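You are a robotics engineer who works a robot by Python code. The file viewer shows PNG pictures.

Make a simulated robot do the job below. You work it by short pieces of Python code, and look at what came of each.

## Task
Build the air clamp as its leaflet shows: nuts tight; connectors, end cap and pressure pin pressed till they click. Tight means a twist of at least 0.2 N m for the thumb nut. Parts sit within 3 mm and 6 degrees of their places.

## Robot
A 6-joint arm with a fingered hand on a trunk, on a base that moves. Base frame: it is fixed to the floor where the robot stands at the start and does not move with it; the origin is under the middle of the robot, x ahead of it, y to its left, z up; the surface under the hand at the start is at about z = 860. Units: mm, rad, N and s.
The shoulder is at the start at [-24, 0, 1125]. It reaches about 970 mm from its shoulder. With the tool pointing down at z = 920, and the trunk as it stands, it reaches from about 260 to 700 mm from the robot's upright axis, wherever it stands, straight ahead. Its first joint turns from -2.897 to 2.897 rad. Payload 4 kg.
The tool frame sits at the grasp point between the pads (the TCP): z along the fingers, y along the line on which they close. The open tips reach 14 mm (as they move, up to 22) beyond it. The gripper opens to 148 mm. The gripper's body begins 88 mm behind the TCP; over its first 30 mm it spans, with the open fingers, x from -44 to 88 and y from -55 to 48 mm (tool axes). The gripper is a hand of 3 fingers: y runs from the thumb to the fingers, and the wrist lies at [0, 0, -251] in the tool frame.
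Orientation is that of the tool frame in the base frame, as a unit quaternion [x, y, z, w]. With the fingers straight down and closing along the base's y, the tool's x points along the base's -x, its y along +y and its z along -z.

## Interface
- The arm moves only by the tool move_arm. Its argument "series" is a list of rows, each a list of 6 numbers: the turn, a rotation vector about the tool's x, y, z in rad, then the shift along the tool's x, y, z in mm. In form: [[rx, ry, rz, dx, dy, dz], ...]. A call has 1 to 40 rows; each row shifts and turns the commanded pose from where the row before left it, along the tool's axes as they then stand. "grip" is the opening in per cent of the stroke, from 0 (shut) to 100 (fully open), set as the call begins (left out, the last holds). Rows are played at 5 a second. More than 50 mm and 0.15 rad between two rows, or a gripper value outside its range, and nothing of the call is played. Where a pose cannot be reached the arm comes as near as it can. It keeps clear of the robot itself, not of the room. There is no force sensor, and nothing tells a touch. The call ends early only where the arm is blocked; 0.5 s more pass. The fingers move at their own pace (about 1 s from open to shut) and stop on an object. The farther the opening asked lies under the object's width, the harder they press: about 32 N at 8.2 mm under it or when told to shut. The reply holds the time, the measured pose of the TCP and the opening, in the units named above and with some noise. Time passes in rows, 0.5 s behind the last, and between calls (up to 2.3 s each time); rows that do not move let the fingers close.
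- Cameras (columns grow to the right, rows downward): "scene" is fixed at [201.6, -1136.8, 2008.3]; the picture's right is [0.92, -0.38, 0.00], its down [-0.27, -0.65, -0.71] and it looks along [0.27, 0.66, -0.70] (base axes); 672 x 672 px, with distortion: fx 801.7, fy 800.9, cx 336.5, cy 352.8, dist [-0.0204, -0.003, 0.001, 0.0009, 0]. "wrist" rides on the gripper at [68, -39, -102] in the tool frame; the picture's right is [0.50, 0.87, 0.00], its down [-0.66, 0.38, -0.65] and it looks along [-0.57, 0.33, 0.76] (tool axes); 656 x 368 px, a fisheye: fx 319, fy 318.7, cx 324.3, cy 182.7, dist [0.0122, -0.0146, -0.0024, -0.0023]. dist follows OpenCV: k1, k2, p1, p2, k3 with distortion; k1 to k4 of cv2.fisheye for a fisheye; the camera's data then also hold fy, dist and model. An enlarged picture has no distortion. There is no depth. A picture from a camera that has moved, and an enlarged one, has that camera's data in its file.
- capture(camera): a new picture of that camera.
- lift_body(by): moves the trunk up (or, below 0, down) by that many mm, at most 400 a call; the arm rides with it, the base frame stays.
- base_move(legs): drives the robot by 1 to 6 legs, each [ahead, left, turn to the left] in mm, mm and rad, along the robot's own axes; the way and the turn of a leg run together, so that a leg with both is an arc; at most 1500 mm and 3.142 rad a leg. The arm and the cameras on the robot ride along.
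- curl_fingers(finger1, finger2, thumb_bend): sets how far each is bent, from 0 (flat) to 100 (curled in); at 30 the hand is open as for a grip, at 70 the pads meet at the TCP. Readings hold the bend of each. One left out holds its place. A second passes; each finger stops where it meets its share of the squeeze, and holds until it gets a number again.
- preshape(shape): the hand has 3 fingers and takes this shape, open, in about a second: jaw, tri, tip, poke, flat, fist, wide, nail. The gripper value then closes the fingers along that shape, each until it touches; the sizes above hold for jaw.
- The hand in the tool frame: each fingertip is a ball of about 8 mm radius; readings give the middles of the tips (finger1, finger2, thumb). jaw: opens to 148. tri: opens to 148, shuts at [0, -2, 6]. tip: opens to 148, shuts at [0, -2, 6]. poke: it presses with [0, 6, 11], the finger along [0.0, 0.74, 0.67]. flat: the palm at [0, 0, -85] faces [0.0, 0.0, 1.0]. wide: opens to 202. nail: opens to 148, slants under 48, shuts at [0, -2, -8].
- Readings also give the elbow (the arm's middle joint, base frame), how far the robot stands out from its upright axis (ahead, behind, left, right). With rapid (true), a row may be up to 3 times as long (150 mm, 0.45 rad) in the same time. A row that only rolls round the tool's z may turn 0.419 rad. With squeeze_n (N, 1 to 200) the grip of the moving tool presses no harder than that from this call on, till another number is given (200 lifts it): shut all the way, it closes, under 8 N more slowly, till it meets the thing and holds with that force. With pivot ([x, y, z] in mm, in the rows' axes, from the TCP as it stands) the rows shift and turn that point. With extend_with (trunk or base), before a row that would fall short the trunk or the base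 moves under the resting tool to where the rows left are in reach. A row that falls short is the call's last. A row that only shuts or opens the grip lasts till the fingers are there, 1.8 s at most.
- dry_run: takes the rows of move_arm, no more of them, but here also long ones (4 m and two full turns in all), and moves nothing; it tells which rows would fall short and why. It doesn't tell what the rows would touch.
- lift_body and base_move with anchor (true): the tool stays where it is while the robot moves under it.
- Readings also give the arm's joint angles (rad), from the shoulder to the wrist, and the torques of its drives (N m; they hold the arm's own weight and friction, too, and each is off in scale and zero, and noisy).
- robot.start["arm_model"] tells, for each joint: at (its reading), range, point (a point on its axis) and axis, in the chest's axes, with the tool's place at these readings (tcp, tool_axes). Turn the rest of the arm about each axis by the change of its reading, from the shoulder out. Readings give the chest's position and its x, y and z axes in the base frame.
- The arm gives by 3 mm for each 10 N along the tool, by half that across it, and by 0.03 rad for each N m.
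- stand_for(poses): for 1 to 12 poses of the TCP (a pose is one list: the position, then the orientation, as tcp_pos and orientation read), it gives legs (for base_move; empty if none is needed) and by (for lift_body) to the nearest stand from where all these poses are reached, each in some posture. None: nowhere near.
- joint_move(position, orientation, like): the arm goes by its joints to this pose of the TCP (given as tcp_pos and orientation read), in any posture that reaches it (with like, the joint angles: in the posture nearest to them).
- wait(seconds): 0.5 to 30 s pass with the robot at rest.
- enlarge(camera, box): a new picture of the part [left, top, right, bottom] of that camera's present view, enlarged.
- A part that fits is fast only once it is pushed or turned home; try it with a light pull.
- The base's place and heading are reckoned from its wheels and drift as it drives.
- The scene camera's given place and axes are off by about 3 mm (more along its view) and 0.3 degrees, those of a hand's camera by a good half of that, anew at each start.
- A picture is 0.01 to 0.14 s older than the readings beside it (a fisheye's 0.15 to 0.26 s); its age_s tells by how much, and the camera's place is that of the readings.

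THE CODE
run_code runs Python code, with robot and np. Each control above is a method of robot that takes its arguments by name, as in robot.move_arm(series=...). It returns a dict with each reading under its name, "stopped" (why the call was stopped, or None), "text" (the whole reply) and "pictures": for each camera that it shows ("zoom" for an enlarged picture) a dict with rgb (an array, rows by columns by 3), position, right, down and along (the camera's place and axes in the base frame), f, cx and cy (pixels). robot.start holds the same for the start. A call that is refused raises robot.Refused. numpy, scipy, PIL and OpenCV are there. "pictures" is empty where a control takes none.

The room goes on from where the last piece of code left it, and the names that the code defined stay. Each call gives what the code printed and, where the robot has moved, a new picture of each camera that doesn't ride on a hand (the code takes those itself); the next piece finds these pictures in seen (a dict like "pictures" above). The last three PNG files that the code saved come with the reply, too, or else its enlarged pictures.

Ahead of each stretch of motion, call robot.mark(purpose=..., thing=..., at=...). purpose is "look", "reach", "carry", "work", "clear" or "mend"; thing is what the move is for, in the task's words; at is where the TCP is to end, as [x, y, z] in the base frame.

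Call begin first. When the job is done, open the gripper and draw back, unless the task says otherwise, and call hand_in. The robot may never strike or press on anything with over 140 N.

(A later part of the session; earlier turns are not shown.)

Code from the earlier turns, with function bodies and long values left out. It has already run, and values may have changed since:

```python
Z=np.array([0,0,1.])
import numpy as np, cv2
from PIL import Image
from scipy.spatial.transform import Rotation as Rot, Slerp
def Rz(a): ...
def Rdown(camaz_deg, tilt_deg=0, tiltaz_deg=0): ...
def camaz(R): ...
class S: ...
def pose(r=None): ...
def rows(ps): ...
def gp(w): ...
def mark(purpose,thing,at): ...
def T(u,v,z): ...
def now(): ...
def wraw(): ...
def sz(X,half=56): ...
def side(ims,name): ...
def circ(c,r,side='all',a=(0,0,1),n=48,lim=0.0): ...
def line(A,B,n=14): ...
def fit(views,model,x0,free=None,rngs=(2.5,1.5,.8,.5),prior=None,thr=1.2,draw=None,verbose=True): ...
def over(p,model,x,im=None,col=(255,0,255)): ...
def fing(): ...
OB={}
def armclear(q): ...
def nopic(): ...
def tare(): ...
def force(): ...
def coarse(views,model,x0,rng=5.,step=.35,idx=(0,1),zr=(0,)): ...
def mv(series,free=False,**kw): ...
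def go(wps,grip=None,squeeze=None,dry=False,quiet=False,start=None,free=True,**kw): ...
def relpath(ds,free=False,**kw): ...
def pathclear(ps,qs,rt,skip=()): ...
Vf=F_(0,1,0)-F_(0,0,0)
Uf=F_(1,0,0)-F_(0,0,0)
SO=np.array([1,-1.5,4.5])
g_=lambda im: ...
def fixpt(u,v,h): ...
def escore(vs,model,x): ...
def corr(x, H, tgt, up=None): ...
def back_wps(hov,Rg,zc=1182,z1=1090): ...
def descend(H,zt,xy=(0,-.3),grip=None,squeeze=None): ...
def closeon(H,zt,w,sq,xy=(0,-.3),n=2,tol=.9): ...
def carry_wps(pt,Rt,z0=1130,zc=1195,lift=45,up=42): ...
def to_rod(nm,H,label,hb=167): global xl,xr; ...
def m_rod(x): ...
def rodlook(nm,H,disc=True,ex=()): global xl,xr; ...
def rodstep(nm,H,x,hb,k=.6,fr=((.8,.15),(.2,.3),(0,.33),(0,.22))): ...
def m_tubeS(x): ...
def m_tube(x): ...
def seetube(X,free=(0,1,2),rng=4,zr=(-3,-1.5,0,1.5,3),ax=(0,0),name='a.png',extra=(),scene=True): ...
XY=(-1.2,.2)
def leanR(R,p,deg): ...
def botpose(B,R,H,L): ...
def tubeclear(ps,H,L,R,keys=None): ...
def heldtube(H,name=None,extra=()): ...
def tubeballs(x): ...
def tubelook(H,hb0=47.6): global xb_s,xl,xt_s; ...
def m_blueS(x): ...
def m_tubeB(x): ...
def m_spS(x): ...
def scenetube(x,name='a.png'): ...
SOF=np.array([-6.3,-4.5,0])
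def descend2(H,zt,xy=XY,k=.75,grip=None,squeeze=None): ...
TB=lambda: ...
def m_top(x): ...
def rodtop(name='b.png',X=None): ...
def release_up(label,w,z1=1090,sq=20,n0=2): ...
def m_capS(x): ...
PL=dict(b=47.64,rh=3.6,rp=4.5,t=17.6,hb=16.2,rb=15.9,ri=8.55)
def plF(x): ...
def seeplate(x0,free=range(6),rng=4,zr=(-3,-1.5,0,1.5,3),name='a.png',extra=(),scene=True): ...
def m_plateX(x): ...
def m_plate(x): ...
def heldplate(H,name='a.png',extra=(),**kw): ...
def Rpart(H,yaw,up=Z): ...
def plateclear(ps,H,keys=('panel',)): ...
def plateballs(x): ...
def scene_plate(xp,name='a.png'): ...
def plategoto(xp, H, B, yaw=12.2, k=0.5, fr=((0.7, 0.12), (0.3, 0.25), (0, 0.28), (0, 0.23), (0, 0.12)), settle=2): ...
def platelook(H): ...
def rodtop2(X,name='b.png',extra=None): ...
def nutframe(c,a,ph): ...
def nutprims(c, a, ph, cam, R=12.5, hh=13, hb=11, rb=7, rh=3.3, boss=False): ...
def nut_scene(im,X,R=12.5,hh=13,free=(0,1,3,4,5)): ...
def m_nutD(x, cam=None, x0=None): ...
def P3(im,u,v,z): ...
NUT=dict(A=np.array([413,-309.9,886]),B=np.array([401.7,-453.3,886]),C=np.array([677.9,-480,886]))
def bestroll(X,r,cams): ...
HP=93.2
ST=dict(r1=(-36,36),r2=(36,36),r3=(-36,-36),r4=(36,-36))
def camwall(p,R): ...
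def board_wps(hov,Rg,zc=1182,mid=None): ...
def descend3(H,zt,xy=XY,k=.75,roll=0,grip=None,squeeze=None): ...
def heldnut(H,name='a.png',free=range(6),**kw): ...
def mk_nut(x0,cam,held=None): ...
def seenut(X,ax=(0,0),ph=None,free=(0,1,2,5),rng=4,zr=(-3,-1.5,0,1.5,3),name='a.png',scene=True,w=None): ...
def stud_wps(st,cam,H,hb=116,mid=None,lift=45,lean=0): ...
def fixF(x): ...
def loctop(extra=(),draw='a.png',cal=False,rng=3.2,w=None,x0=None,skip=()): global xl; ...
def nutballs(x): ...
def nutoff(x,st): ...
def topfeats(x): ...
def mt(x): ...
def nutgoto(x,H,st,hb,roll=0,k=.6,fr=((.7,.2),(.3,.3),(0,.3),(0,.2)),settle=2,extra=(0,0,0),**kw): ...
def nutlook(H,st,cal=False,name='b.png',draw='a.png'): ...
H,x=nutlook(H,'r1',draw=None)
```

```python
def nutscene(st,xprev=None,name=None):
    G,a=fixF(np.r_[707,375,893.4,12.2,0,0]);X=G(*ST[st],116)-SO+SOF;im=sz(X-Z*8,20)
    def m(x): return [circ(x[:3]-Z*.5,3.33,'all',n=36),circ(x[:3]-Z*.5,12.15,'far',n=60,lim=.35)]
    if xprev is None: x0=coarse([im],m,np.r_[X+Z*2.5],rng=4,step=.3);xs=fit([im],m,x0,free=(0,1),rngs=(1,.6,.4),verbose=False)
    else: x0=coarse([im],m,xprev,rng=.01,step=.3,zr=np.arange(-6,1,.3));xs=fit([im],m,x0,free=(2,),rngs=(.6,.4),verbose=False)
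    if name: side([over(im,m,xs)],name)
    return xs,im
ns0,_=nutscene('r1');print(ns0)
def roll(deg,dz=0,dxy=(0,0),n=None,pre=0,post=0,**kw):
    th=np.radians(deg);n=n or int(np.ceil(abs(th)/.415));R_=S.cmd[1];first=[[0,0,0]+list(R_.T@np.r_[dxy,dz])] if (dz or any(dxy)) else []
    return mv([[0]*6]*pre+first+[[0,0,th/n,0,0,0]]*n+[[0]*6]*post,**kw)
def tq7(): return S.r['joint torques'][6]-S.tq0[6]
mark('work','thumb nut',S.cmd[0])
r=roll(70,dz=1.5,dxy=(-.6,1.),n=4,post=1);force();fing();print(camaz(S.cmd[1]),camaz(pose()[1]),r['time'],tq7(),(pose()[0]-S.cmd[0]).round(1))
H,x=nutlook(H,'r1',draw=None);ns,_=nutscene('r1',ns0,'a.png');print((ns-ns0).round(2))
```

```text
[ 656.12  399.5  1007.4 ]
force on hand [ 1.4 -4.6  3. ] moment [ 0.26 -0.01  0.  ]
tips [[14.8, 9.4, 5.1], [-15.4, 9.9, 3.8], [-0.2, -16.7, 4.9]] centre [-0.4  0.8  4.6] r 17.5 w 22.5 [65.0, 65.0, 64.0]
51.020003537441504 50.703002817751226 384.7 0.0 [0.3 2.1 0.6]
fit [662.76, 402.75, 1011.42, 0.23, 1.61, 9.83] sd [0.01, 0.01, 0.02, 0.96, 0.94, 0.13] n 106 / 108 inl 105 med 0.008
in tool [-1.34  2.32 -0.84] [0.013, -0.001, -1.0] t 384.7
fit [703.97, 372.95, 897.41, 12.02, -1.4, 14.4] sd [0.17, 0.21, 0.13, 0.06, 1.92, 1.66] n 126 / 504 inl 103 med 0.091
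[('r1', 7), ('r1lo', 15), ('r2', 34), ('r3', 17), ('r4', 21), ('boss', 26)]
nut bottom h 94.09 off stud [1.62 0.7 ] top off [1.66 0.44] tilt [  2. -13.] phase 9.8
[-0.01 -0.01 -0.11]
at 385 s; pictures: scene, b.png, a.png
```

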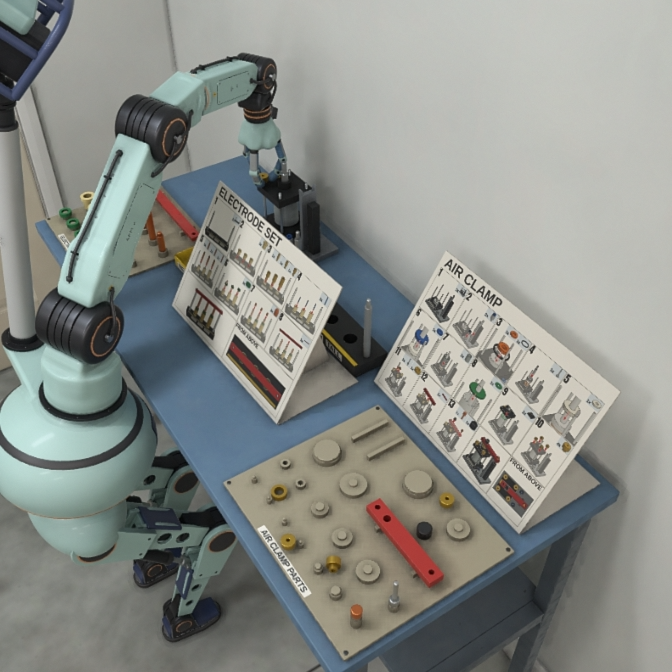

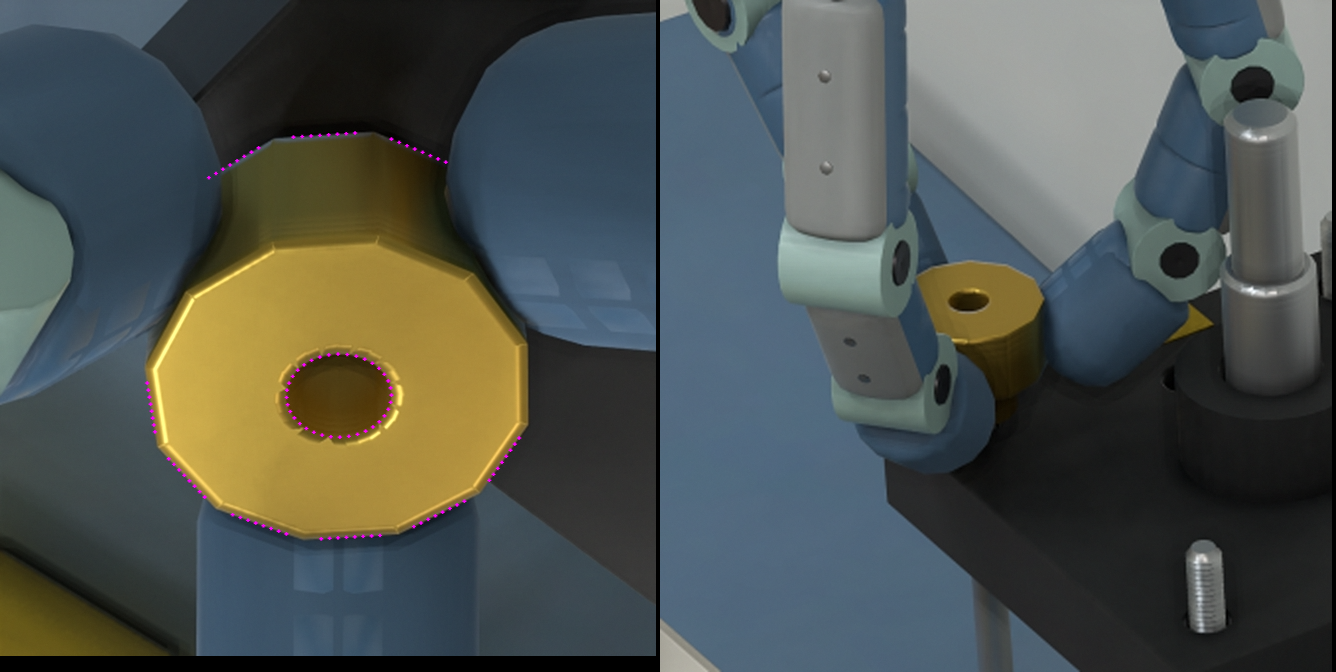

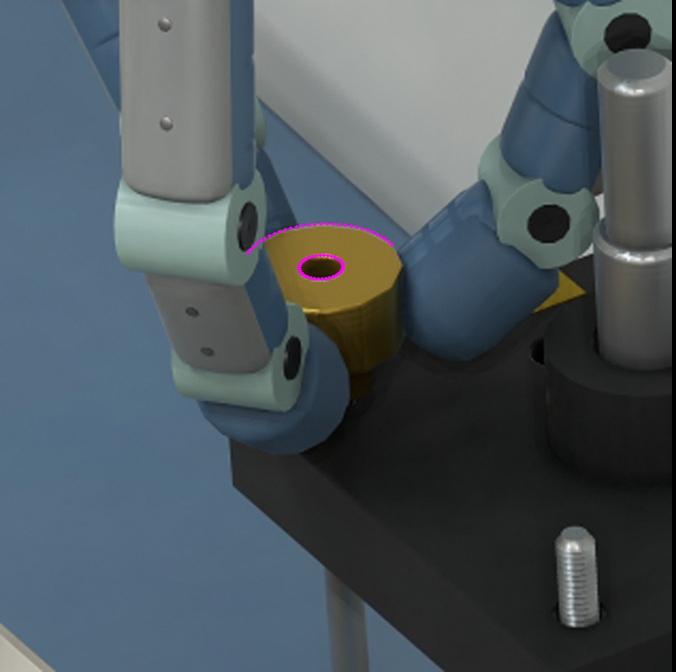

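```python
RS=.418
def back(shift=None,w=31):
    first=[[0,0,0]+list(S.cmd[1].T@np.array(shift,float))] if shift is not None else []
    return mv(first+[[0,0,-RS,0,0,0]]*3,grip=gp(w))
def fwd(sq=9,w=17,n=3):
    return mv([[0]*6]+[[0,0,RS*3/n,0,0,0]]*n,grip=gp(w),squeeze_n=sq)
def stat():
    d=pose()[1].T@S.cmd[1];lag=np.degrees(Rot.from_matrix(d).as_rotvec()[2])
    print('t %.1f cam %.1f lag %.1f tq7 %.2f w %.1f'%(S.r['time'],camaz(pose()[1]),lag,tq7(),S.r['width']),'err',(pose()[0]-S.cmd[0]).round(1),end=' ');return force()
for i in range(3):
    back(shift=(.4,-1.,-.3) if i==0 else None);stat()
    fwd();stat()
    ns,_=nutscene('r1',ns0);H,pv,x=heldnut(H,name='b.png');print('dz',(ns-ns0).round(2)[2],'phase',x[5].round(1))
```

```text
t 385.9 cam 123.1 lag 0.2 tq7 -0.01 w 30.3 err [-0.   3.7 -0.6] force on hand [-0.1 -0.6  1. ] moment [ 0.18  0.02 -0.01]
t 387.6 cam 50.9 lag -0.1 tq7 -0.05 w 23.3 err [-0.3  2.8 -0.5] force on hand [ 1.9 -2.4  0.1] moment [-0.01  0.21 -0.05]
fit [662.32, 403.17, 1012.47, -0.24, -1.45, 5.99] sd [0.01, 0.01, 0.02, 0.94, 0.9, 0.12] n 114 / 116 inl 111 med 0.008
in tool [-1.27  1.55 -3.29] [0.015, -0.001, -1.0] t 387.6
dz -0.31 phase 6.0
t 388.7 cam 123.1 lag 0.2 tq7 0.01 w 31.6 err [-1.   1.1  0.8] force on hand [-0.  -0.2  1.7] moment [-0.05 -0.03  0.01]
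t 390.5 cam 50.9 lag -0.1 tq7 -0.02 w 22.0 err [ 1.   1.5 -1.7] force on hand [ 1.7 -2.1 -2. ] moment [ 0.16 -0.06 -0.02]
fit [663.61, 401.75, 1011.17, -0.03, 0.35, 12.2] sd [0.01, 0.01, 0.02, 0.97, 0.94, 0.13] n 105 / 108 inl 105 med 0.008
in tool [-1.34  1.65 -3.19] [0.014, -0.004, -1.0] t 390.5
dz -0.41 phase 12.2
t 391.6 cam 123.2 lag 0.4 tq7 -0.06 w 30.8 err [-0.3  1.5 -0.4] force on hand [0.1 0.  1.4] moment [ 0.02  0.1  -0.06]
t 393.9 cam 51.2 lag 0.1 tq7 -0.08 w 22.8 err [ 0.2  1.2 -0.7] force on hand [ 1.2 -2.  -3.4] moment [ 0.06  0.04 -0.08]
fit [662.21, 401.58, 1011.3, 0.78, 3.33, 15.11] sd [0.01, 0.01, 0.02, 0.98, 0.96, 0.14] n 100 / 100 inl 98 med 0.008
in tool [-1.88  1.32 -2.31] [0.01, -0.002, -1.0] t 393.9
dz -0.61 phase 15.1
at 394 s; pictures: scene, b.png
```

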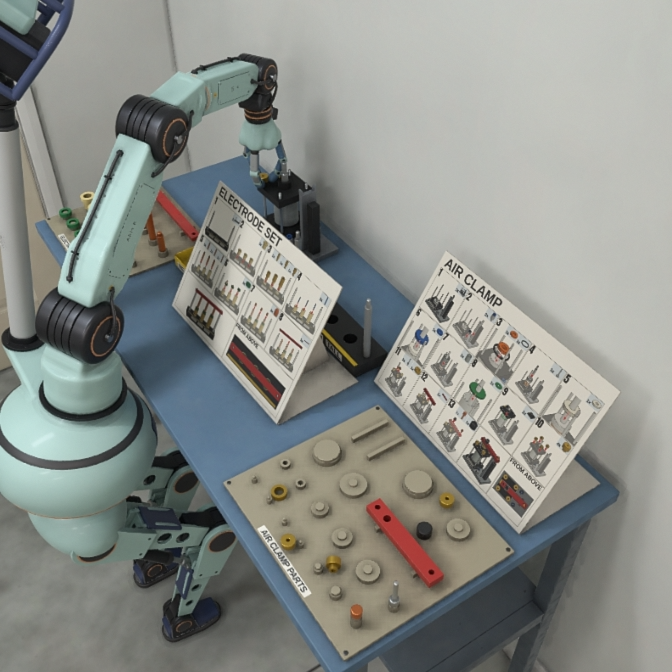

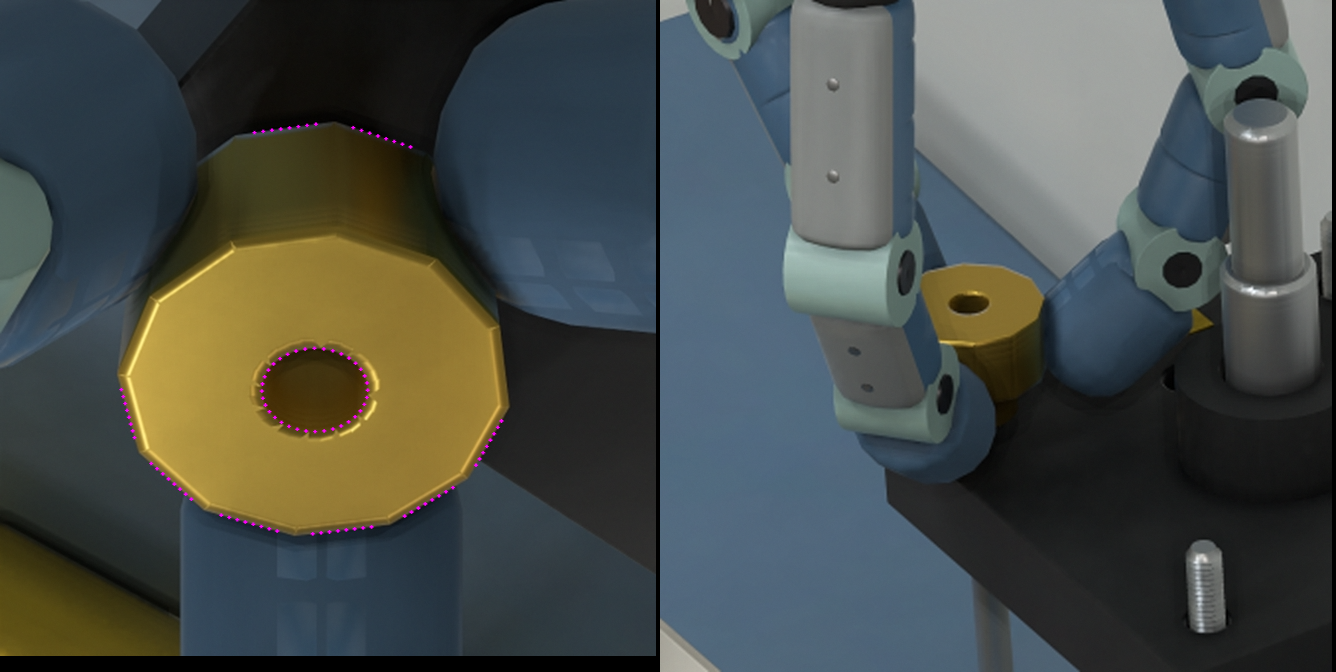

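```python
def back(shift=None,w=31):
    first=[[0,0,0]+list(S.cmd[1].T@np.array(shift,float))] if shift is not None else [[0]*6]
    return mv(first+[[0,0,-RS,0,0,0]]*3,grip=gp(w))
def phase(x):
    import io,contextlib
    with contextlib.redirect_stdout(io.StringIO()): H_,pv_,x_=seenut(x[:3],ph=None,rng=2.5,zr=(-1.5,0,1.5),name=None)
    return x_[5]%30,H_[0]
for i in range(3):
    back();ph1,h1=phase(x);t1=S.r['time']
    fwd();ph2,h2=phase(x);ns,_=nutscene('r1',ns0)
    print('after back %.1f'%ph1,h1.round(1),'after fwd %.1f'%ph2,h2.round(1),'dz',(ns-ns0).round(2)[2],t1,end=' ');stat()
nopic()
```

```text
after back 15.1 [-0.6  0.5 -1.1] after fwd 6.4 [-0.8  0.6 -2.3] dz -1.28 396.4 t 398.3 cam 50.7 lag -0.3 tq7 -0.12 w 23.5 err [-1.2  0.9 -1.2] force on hand [-1.2 -3.6 -1.9] moment [ 0.06  0.23 -0.12]
after back 12.0 [-1.8  1.2 -1. ] after fwd 1.1 [-0.7  1.4 -1.5] dz -1.0 400.0 t 401.8 cam 50.6 lag -0.4 tq7 -0.03 w 24.3 err [-1.6  1.5  0.3] force on hand [ 2.8 -2.1 -1. ] moment [ 0.04  0.11 -0.03]
after back 4.7 [-1.1  1.2 -0.3] after fwd 0.7 [-1.5  1.5 -1.1] dz -1.28 403.5 t 405.1 cam 50.8 lag -0.2 tq7 0.02 w 22.7 err [-0.1  2.7  0.6] force on hand [ 0.4 -1.4  0.6] moment [0.28 0.11 0.02]
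at 405 s; pictures: scene, n.png
```

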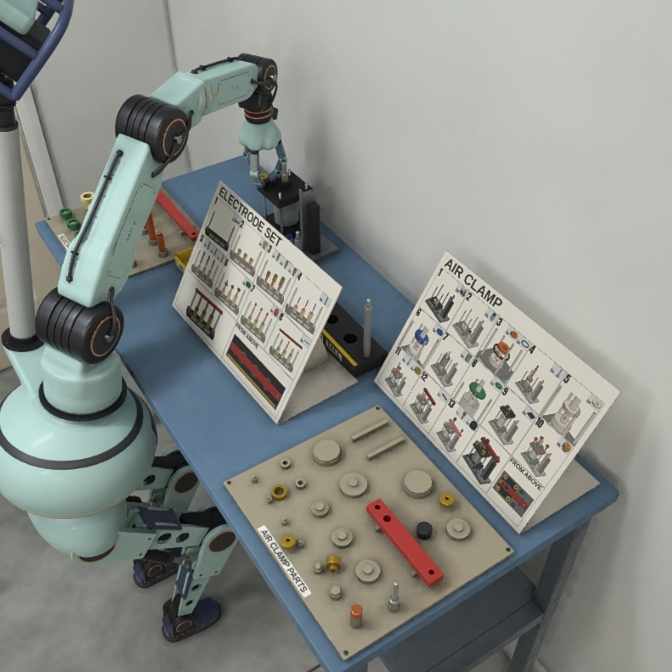

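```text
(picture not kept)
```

```python
def spin(st,nmax,ns0,sq=9,lim=.17,shifts={}):
    for i in range(nmax):
        r=back(shifts.get(i));t0=tq7();assert r['stopped'] is None,r['stopped']
        r=fwd(sq);assert r['stopped'] is None,r['stopped']
        ns,_=nutscene(st,ns0) if ns0 is not None else (None,None);print(i,'dz',(ns-ns0).round(2)[2] if ns0 is not None else '','back tq %.2f'%t0,end=' ');stat()
        if abs(tq7())>lim: return True
    return False
print(spin('r1',12,ns0));nopic()
```

```text
0 dz -1.34 back tq -0.03 t 408.6 cam 50.7 lag -0.3 tq7 -0.04 w 23.2 err [-0.3  1.3 -0.4] force on hand [ 0.1  0.1 -0.9] moment [ 0.04 -0.06 -0.04]
1 dz -1.51 back tq 0.00 t 412.0 cam 50.7 lag -0.3 tq7 -0.01 w 24.4 err [-1.3  2.   0.3] force on hand [ 0.7 -2.  -1. ] moment [ 0.1   0.08 -0.01]
2 dz -2.12 back tq -0.01 t 415.5 cam 50.8 lag -0.2 tq7 -0.05 w 23.4 err [-0.8  2.3 -0.2] force on hand [ 1.  -0.8 -0.8] moment [ 0.09  0.1  -0.05]
3 dz -1.88 back tq 0.00 t 419.7 cam 50.9 lag -0.1 tq7 -0.03 w 23.3 err [-0.6  2.   0.9] force on hand [-0.2 -1.1 -2.2] moment [ 0.06  0.1  -0.03]
4 dz -2.08 back tq -0.05 t 424.1 cam 50.7 lag -0.3 tq7 -0.02 w 24.3 err [ 1.8  1.  -0.3] force on hand [-1.1 -3.1 -2.2] moment [ 0.12  0.03 -0.02]
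5 dz -2.24 back tq 0.01 t 428.1 cam 51.2 lag 0.1 tq7 -0.04 w 22.3 err [-1.2  0.9 -0. ] force on hand [ 1.8 -1.8 -3.6] moment [ 0.06  0.23 -0.04]
6 dz -2.44 back tq 0.01 t 432.3 cam 50.8 lag -0.2 tq7 -0.08 w 23.9 err [-0.   1.8 -0.7] force on hand [ 1.5 -2.1 -2.1] moment [ 0.15  0.04 -0.08]
7 dz -2.58 back tq -0.01 t 435.9 cam 51.0 lag 0.0 tq7 -0.07 w 22.4 err [-0.6  2.4  0.9] force on hand [-0.5 -1.4 -2.1] moment [ 0.    0.01 -0.07]
8 dz -2.81 back tq -0.01 t 439.5 cam 50.8 lag -0.2 tq7 -0.12 w 23.7 err [-1.3  1.3  0.6] force on hand [ 1.8 -1.7  1. ] moment [ 0.03 -0.07 -0.12]
9 dz -2.99 back tq -0.02 t 443.6 cam 50.8 lag -0.2 tq7 0.03 w 22.8 err [-1.3  2.  -1. ] force on hand [ 1.2  1.3 -1.5] moment [-0.   -0.06  0.03]
10 dz -3.57 back tq 0.01 t 447.4 cam 51.2 lag 0.1 tq7 -0.02 w 24.6 err [-0.6  0.7 -1. ] force on hand [ 0.6 -0.5 -1.6] moment [-0.01  0.14 -0.02]
11 dz -3.37 back tq -0.05 t 450.8 cam 50.7 lag -0.3 tq7 -0.05 w 20.5 err [-0.6  1.6 -1.7] force on hand [-2.5 -2.7 -2.1] moment [ 0.02 -0.14 -0.05]
False
at 451 s; pictures: scene, n.png
```

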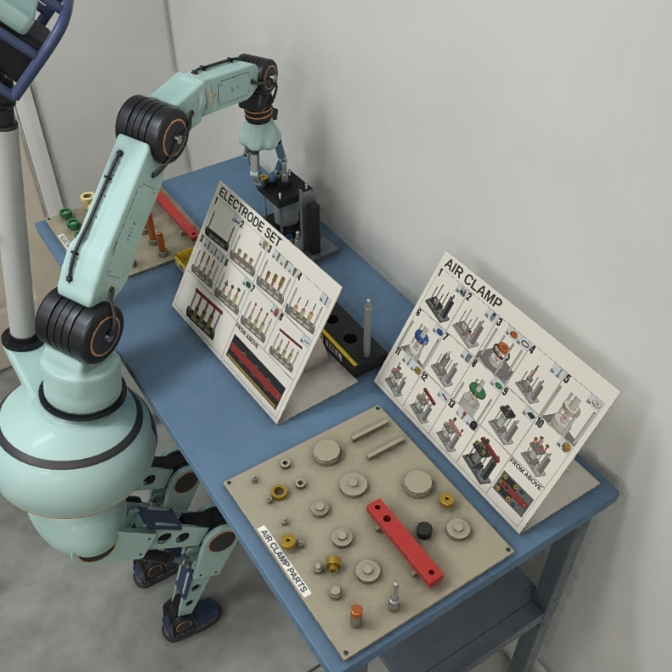

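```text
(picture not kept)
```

```python
print(spin('r1',8,ns0,shifts={0:(0,0,-1.5)}))
H,pv,x=heldnut(H,name='b.png');nutscene('r1',ns0,'a.png');fing()
```

```text
0 dz -3.51 back tq -0.03 t 453.8 cam 51.0 lag 0.0 tq7 -0.08 w 22.9 err [0.4 1.7 0.7] force on hand [-0.4 -1.2 -1.2] moment [ 0.07  0.06 -0.08]
1 dz -3.71 back tq -0.01 t 457.8 cam 51.0 lag 0.0 tq7 -0.10 w 22.7 err [-0.1  0.8 -0.3] force on hand [-0.4 -0.5 -2. ] moment [ 0.02  0.04 -0.1 ]
2 dz -3.93 back tq -0.04 t 461.4 cam 50.8 lag -0.2 tq7 -0.01 w 22.7 err [-0.1  1.1 -0.4] force on hand [-1.4 -2.8 -2.7] moment [ 0.08  0.13 -0.01]
3 dz -4.57 back tq -0.04 t 464.9 cam 50.8 lag -0.2 tq7 -0.03 w 24.5 err [ 0.2  1.2 -0.5] force on hand [-1.2 -3.  -1.3] moment [ 0.16  0.15 -0.03]
4 dz -4.26 back tq -0.06 t 468.3 cam 50.8 lag -0.2 tq7 -0.04 w 23.6 err [ 0.8  2.1 -1.9] force on hand [-2.5 -5.3 -2. ] moment [ 0.15 -0.03 -0.04]
5 dz -4.5 back tq -0.06 t 471.9 cam 50.8 lag -0.2 tq7 -0.05 w 23.5 err [ 0.5  1.1 -0.1] force on hand [-0.2 -1.7 -2.2] moment [ 0.08  0.11 -0.05]
6 dz -4.63 back tq 0.03 t 476.1 cam 51.3 lag 0.2 tq7 -0.03 w 23.6 err [-1.3  1.6 -0.2] force on hand [-0.  -1.7 -1.7] moment [-0.01  0.03 -0.03]
7 dz -4.82 back tq -0.04 t 480.2 cam 50.9 lag -0.1 tq7 0.05 w 22.9 err [ 0.6  1.5 -0.2] force on hand [ 1.7 -2.7  0.3] moment [-0.03  0.02  0.05]
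False
fit [662.56, 402.03, 1008.11, -1.53, -2.45, -4.81] sd [0.01, 0.01, 0.02, 1.06, 0.97, 0.13] n 100 / 100 inl 98 med 0.007
in tool [-1.89  1.17 -0.14] [0.013, -0.004, -1.0] t 480.2
tips [[14.7, 8.0, 5.2], [-14.9, 11.3, 5.1], [0.1, -18.2, 4.7]] centre [-1.2 -0.3  5. ] r 17.9 w 22.9 [65.0, 65.0, 64.0]
at 480 s; pictures: scene, b.png, a.png
```

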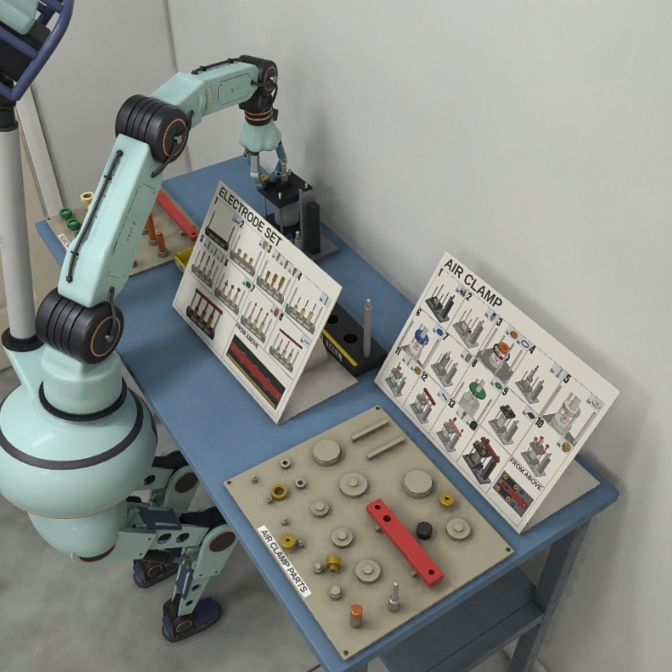

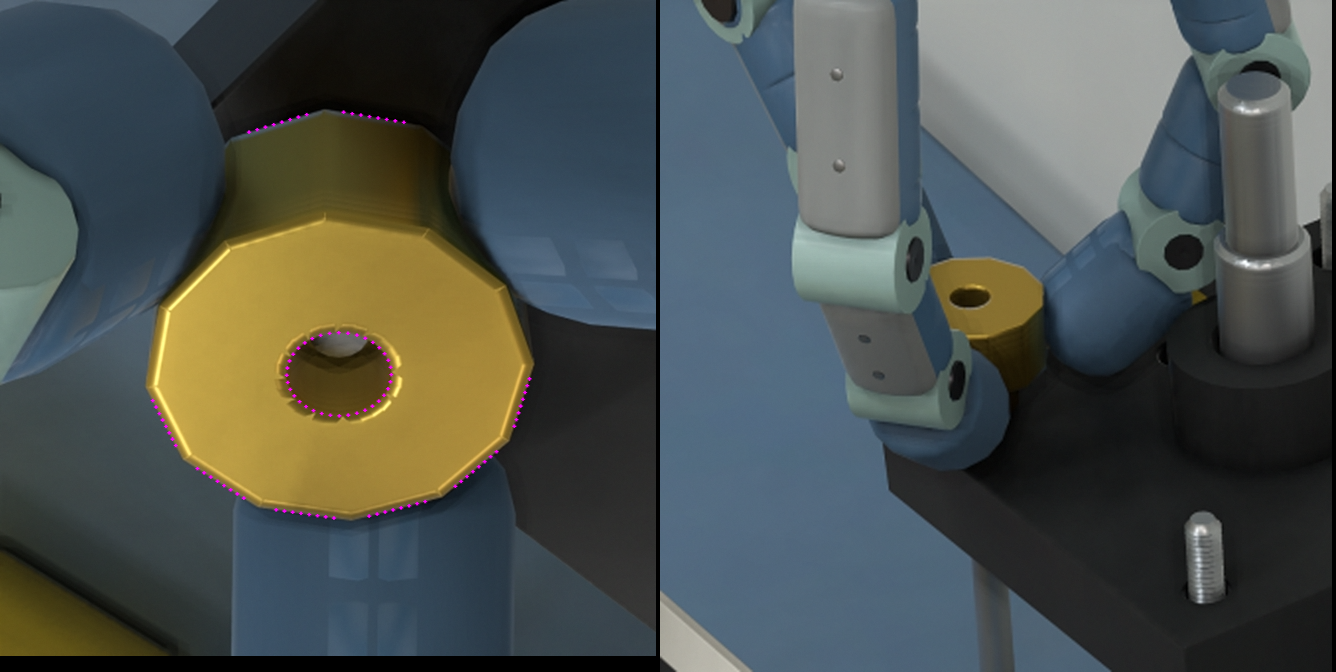

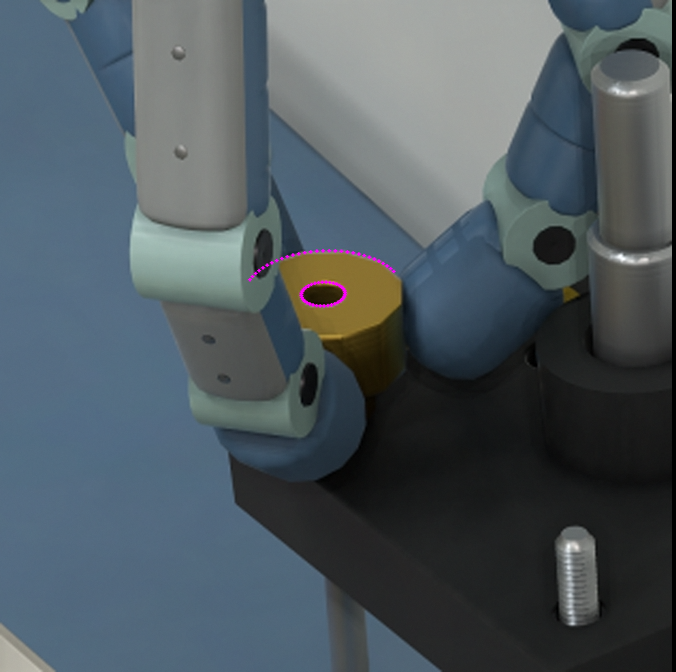

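```python
im=sz(fixpt(0,0,85)*0+np.array([707,375,893.4+85])-SO+SOF,42)
def m_plS(x):
    F,a=plF(x);b=PL['b'];hb=PL['hb'];T_=hb+17.3
    return [line(F(-b,20,-hb),F(-b,-b,-hb),30),line(F(-b,-b,-hb),F(10,-b,-hb),30),line(F(-b,b,-T_),F(-b,-b,-T_),30),line(F(-b,-b,-T_),F(10,-b,-T_),30),line(F(b,-30,-hb),F(b,30,-hb),12),circ(F(0,0,0),PL['rb'],'all',a,n=50)]+[circ(F(u,v,-hb),PL['rh'],'near',a,n=24) for u,v in ((-36,-36),(36,-36))]
x0=np.r_[699.0,373.6,888.9+HP+16.3,0,0,12.5]
best=None
for t in (0,20,40,60,80):
    x0[3:5]=t*np.array([np.cos(np.radians(147)),np.sin(np.radians(147))]);x1=coarse([im],m_plS,x0,rng=2,step=.4,zr=(-1,0,1,2,3));x1=fit([im],m_plS,x1,free=(0,1,3,4,5),rngs=(1.5,1,.6,.4),verbose=False);s=escore([im],m_plS,x1)
    if best is None or s>best[0]: best=(s,x1)
print(best)
side([g_(im['rgb']),g_(over(im,m_plS,best[1]))],'a.png')
w=wraw();Image.fromarray(g_(w['rgb'])).resize((1312,736)).save('b.png')
```

```text
(np.float64(154.562947574534), array([698.07, 373.93, 999.4 , -35.98,  27.52,  13.12]))
at 480 s; pictures: a.png, b.png
```

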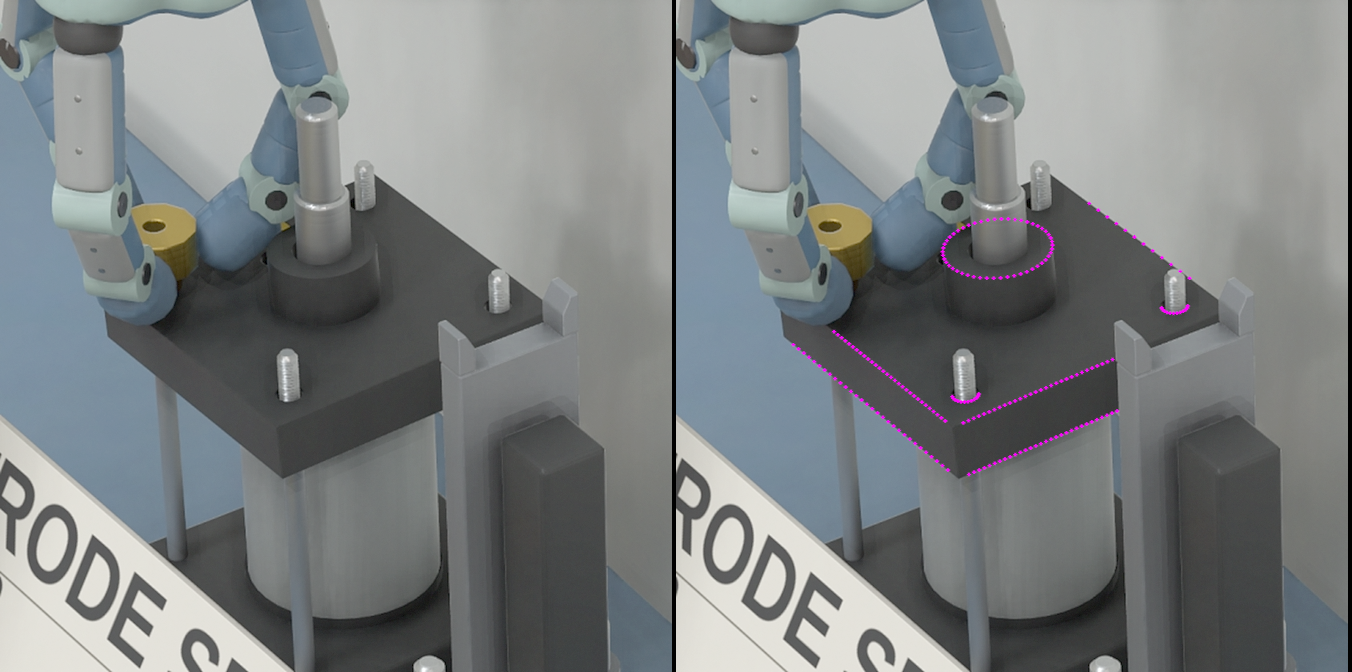

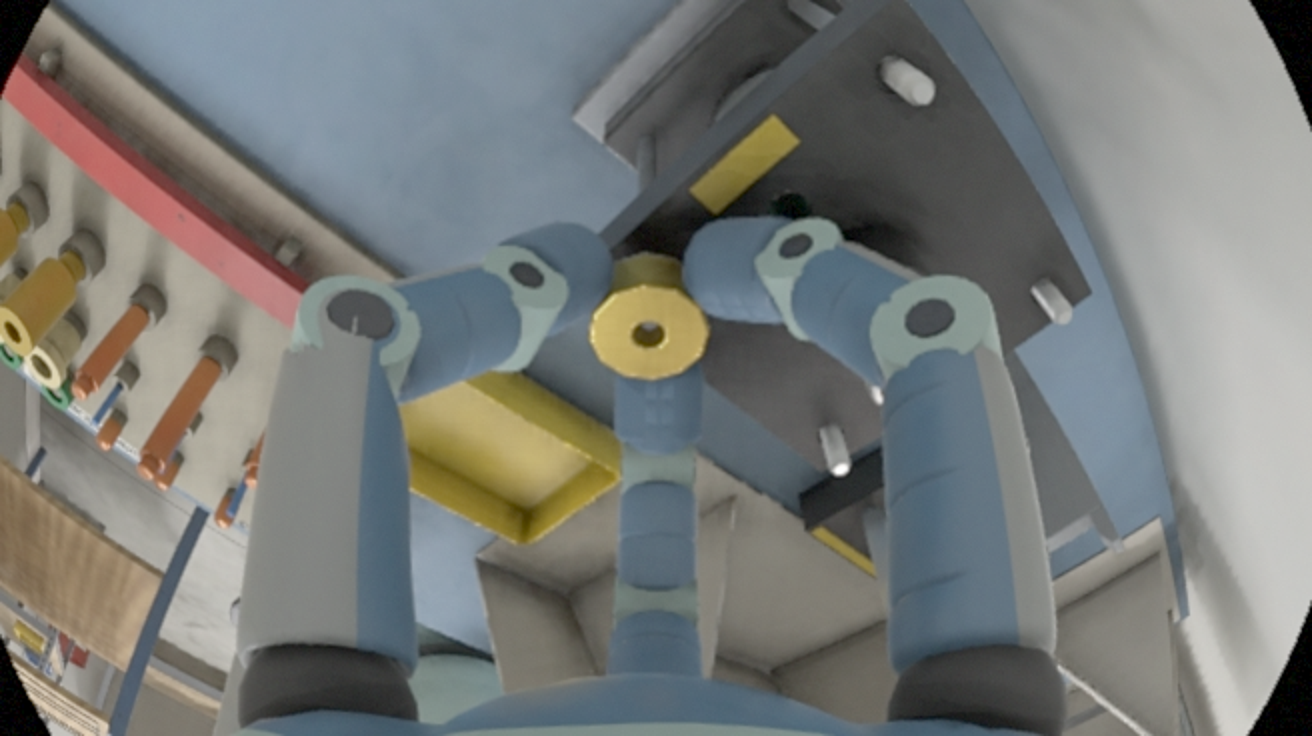

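```python
XPS=best[1].copy()
def ptilt(name=None):
    global XPS
    im=sz(np.array([707,375,893.4+85])-SO+SOF,42);best=None
    for s in (1,.6,.3,0):
        x0=XPS.copy();x0[3:5]*=s;x1=coarse([im],m_plS,x0,rng=1.6,step=.4,zr=(0,));x1[2]=888.9+HP+16.3+29*np.hypot(*x0[3:5])/1e3
        x1=fit([im],m_plS,x1,free=(0,1,3,4,5),rngs=(1.5,1,.6,.4),verbose=False);sc=escore([im],m_plS,x1)
        if best is None or sc>best[0]: best=(sc,x1)
    XPS=best[1];print('plate tilt',XPS[3:5].round(1),'yaw %.1f'%XPS[5],XPS[:3].round(2),'score %.0f'%best[0])
    if name: side([g_(over(im,m_plS,XPS))],name)
mark('mend','thumb nut',S.cmd[0])
mv([[0,0,-RS,0,0,0]]*3);ptilt();print(nutscene('r1',ns0)[0]-ns0)
for i in range(2):
    mv([[0]*6]+[[0,0,RS,0,0,0]]*3,grip=gp(31))
    mv([[0]*6]+[[0,0,-RS,0,0,0]]*3,grip=gp(17),squeeze_n=9);ptilt('a.png');print(nutscene('r1',ns0)[0]-ns0)
```

```text
plate tilt [-29.6  28.3] yaw 11.6 [698.81 375.21 998.4 ] score 146
[-0.01 -0.01 -4.66]
plate tilt [-20.   20.8] yaw 11.7 [698.94 374.73 998.4 ] score 147
[-0.01 -0.01 -4.47]
plate tilt [-11.   13.2] yaw 11.6 [699.02 374.22 998.4 ] score 149
[-0.01 -0.01 -4.33]
at 488 s; pictures: scene, a.png
```

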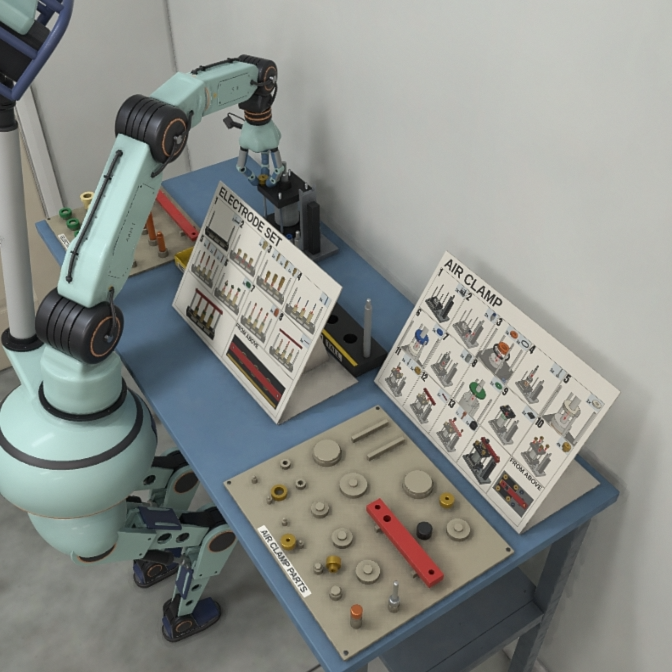

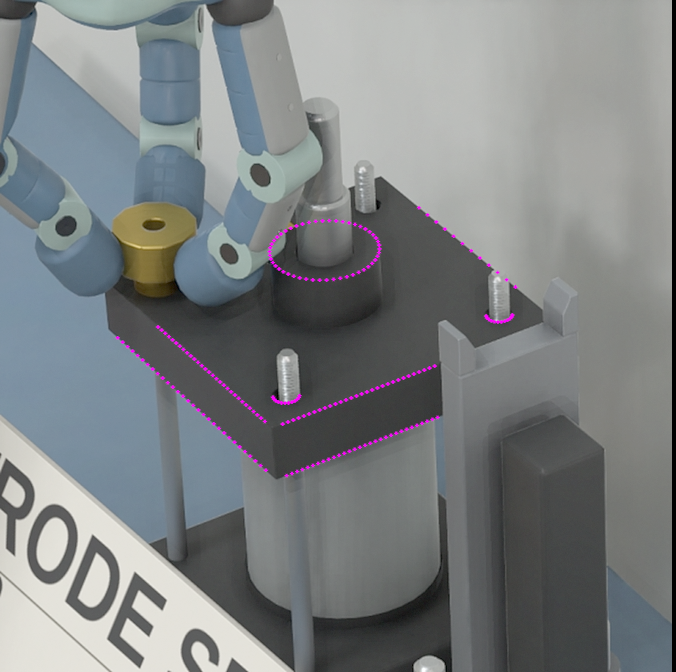

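```python
mv([[0]*6]+[[0,0,RS,0,0,0]]*3,grip=gp(31))
mv([[0]*6]+[[0,0,-RS,0,0,0]]*3,grip=gp(17),squeeze_n=9);now();ptilt('a.png');print(nutscene('r1',ns0)[0]-ns0)
H,pv,x=heldnut(H,name=None);DONE=['r1'];xx=loctop(nutballs(x),cal=True,draw='b.png');print(xx.round(2));nutoff(x,'r1')
```

```text
plate tilt [-1.   6.6] yaw 11.8 [699.07 373.48 998.7 ] score 149
[-0.01 -0.01 -4.21]
fit [664.5, 402.43, 1008.72, -1.37, -0.02, 25.95] sd [0.01, 0.01, 0.02, 1.03, 0.9, 0.13] n 100 / 100 inl 100 med 0.005
in tool [-1.23  1.15 -0.71] [0.007, 0.009, -1.0] t 492.2
fit [707.77, 374.08, 894.25, 12.28, -1.97, 2.77, 0.12, 0.51, 0.38, -0.58] sd [0.04, 0.03, 0.03, 0.02, 0.37, 0.4, 0.03, 0.06, 0.05, 0.03] n 222 / 488 inl 214 med 0.032
[('r1', 6), ('r1lo', 31), ('r2lo', 14), ('r3', 69), ('r4', 51), ('boss', 41)]
[707.77 374.08 894.25  12.28  -1.97   2.77   0.12   0.51   0.38  -0.58]
nut bottom h 94.23 off stud [-0.22  0.56] top off [-0.21  0.5 ] tilt [ 1. -3.] phase 25.9
at 492 s; pictures: scene, a.png, b.png
```

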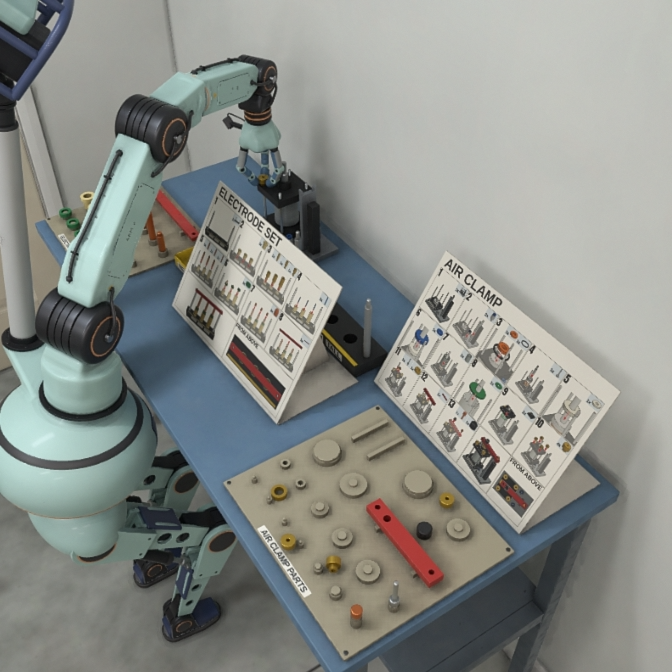

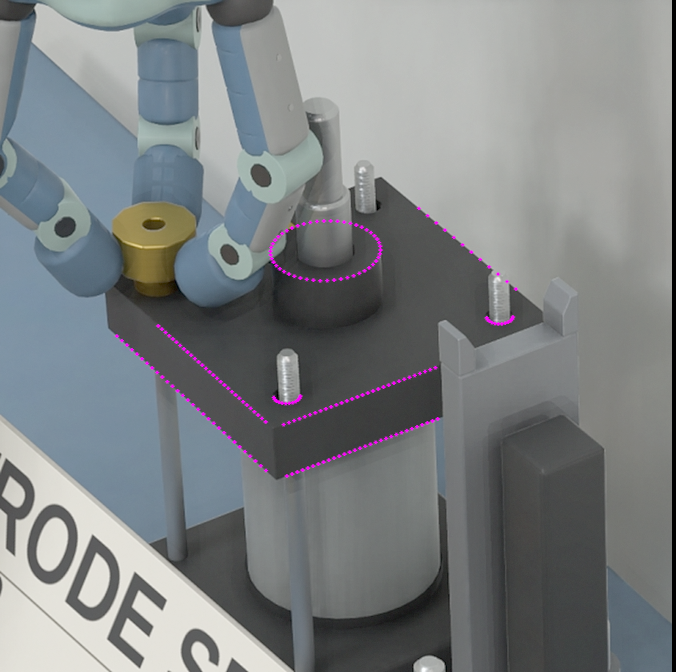

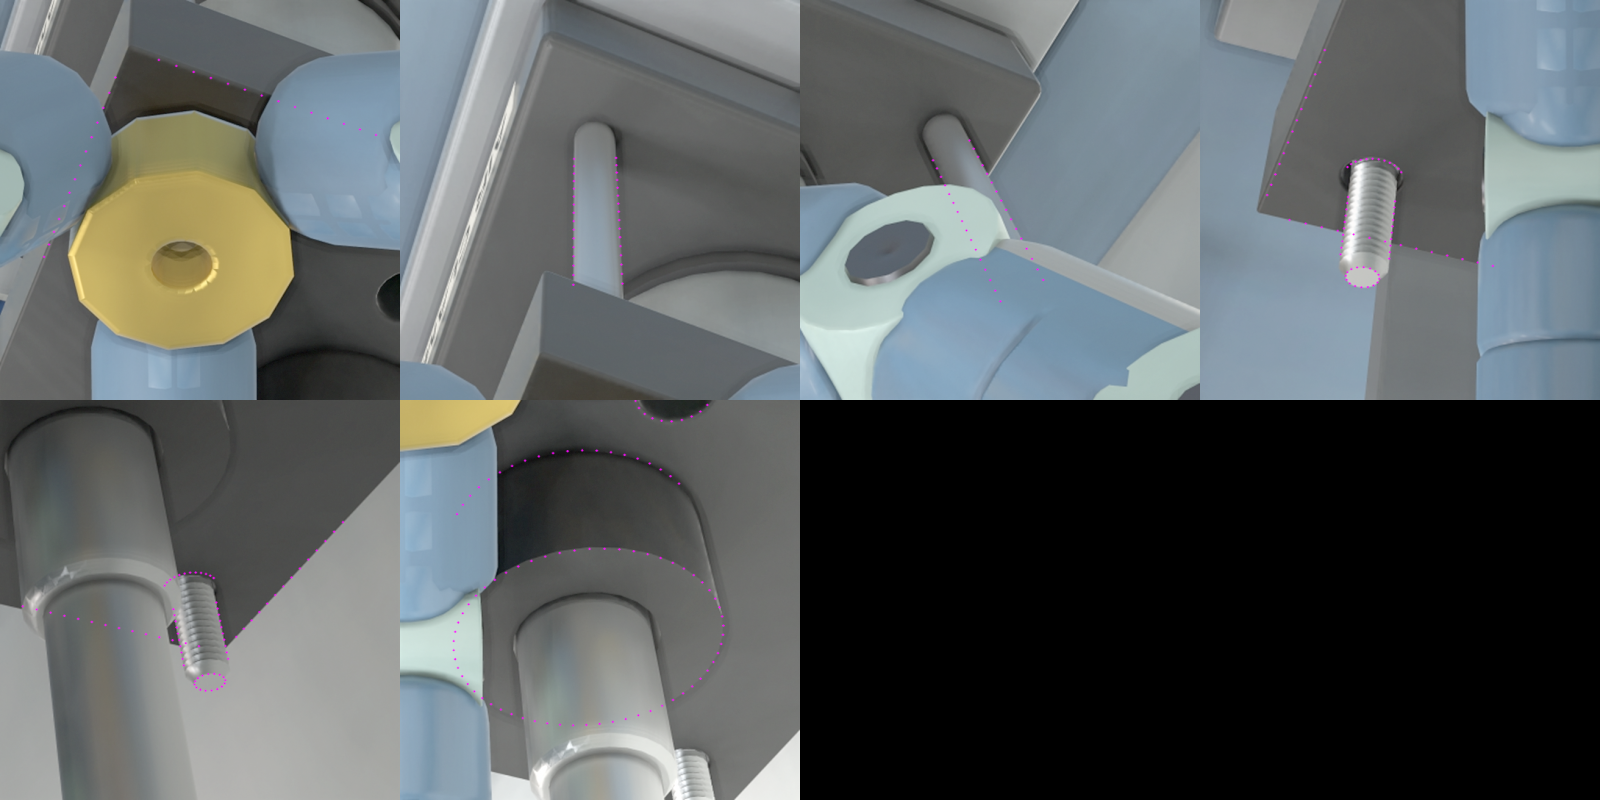

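```python
POFF=xx[6:10].copy()
OB['n1']=np.array([[ST['r1'][0]+8*np.cos(t),ST['r1'][1]+8*np.sin(t),h,4.5] for t in np.arange(0,6.28,.5) for h in (105,110)])
def leave_to(hov,Rg,mid,grip,label,z1=1075,droll=0,zc=1182,w0=None,out=(0,0)):
    # let go, rise off the fixture and flow on to the board in one path
    p_,R_=S.cmd;ca0=(camaz(R_)+25)%360-25+droll;ca1=(camaz(Rg)+100)%360-100;Rm=lambda t:Rdown(ca0+(ca1-ca0)*t)
    o=Uf*out[0]+Vf*out[1]
    return [(p_+Z*22,R_),(np.r_[p_[:2],z1]+o,Rm(0)),(np.r_[p_[:2],z1+38]+o-Uf*45-Vf*25,Rm(.05)),(T(610,60,zc),Rm(.25)),(T(550,-330,zc+3),Rm(.7)),(mid,Rg),(hov+Z*55,Rg),(hov,Rg)]
def gowps(wps,label,purpose='reach',rt=26,grip=None,first=None,**kw):
    ps,qs=go(wps,dry=True,**kw);pathclear(ps,qs,rt);m_=min(armclear(q) for q in qs);assert m_>25,m_
    mark(purpose,label,wps[-1][0]);go(wps,grip=grip,**kw);now()
mark('clear','thumb nut',S.cmd[0]+Z*60)
p_,R_=S.cmd;ps=[(p_,R_),(p_,R_)]+[(p_+Z*z_,Rz(np.radians(-r_))@R_) for z_,r_ in ((6,2),(18,6),(35,11),(52,14),(63,15),(67,15))]
mv(rows(ps),grip=gp(33),squeeze_n=20)
Rg=Rdown(110);hov=NUT['B']+Z*40
gowps(board_wps(hov,Rg,mid=T(365,-490,1065)),'thumb nut',grip=gp(37),blend=25);tare()
H,pv,x=seenut(NUT['B'])
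```

```text
ik err 0.0 margins [1.46, 1.35, 0.95, 2.65, 0.36, 1.86] end [1.39, 0.5, 0.0, 1.58, 0.22, 1.03, -1.15] rows 26
every row is in reach
min clear (27.2, 'rod', 'f2') at row 0 of 26 | leaflet 43.8 at 9
at [ 400.9 -450.8  922.8] err [-0.8  2.5 -3.2] rot err [0.0, 0.0, 2.0] cmd err [-0.   0.  -0.2] w 37.0 t 500.2
fit [400.0, -453.82, 886.5, 0.0, 0.0, 10.37] sd [0.0, 0.01, 0.02, 0.1] n 124 / 124 inl 123 med 0.010
in tool [-3.19 -0.57 36.71] [-0.002, 0.0, -1.0] t 500.7
at 501 s; pictures: scene, a.png
```

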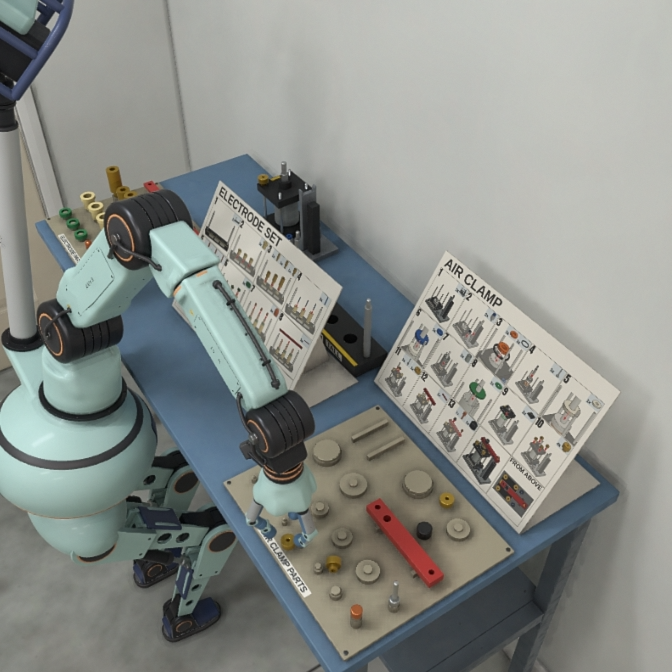

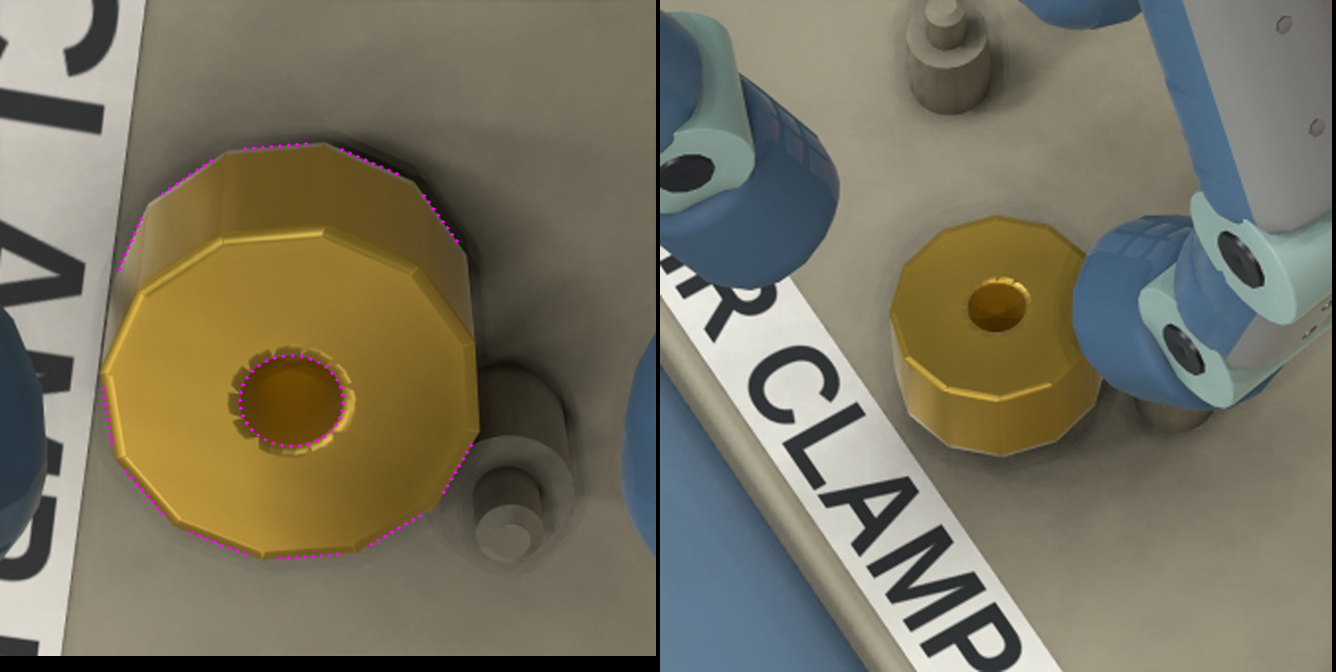

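```python
mark('reach','thumb nut',x[:3])
descend3(H,0.8,roll=-2);force();H,pv,x=seenut(x[:3],ph=x[5],name=None)
assert np.abs(H[0]-[*XY,.3]).max()<3.5
closeon(H,0.3,18,8,xy=XY);force()
H,pv,x=seenut(x[:3],ph=x[5],free=range(6),rng=2.5)
```

```text
force on hand [ 0.5 -0.4  0.4] moment [ 0.17  0.13 -0.02]
fit [399.78, -452.44, 886.11, 0.0, 0.0, 10.3] sd [0.01, 0.02, 0.02, 0.13] n 124 / 124 inl 124 med 0.015
in tool [-2.6   0.92  1.2 ] [-0.004, -0.0, -1.0] t 502.1
tips [[15.4, 8.9, 4.8], [-14.5, 7.9, 4.5], [0.2, -17.9, 5.0]] centre [ 0.7 -0.5  4.8] r 17.4 w 23.1 [65.0, 65.0, 63.0]
force on hand [ 0.1 -0.2  0.2] moment [0.11 0.02 0.04]
fit [399.04, -452.72, 887.21, 4.09, -6.51, 9.01] sd [0.01, 0.01, 0.02, 1.07, 0.91, 0.13] n 108 / 108 inl 107 med 0.009
in tool [-0.99  0.24  0.99] [-0.007, 0.005, -1.0] t 503.2
at 503 s; pictures: scene, a.png
```

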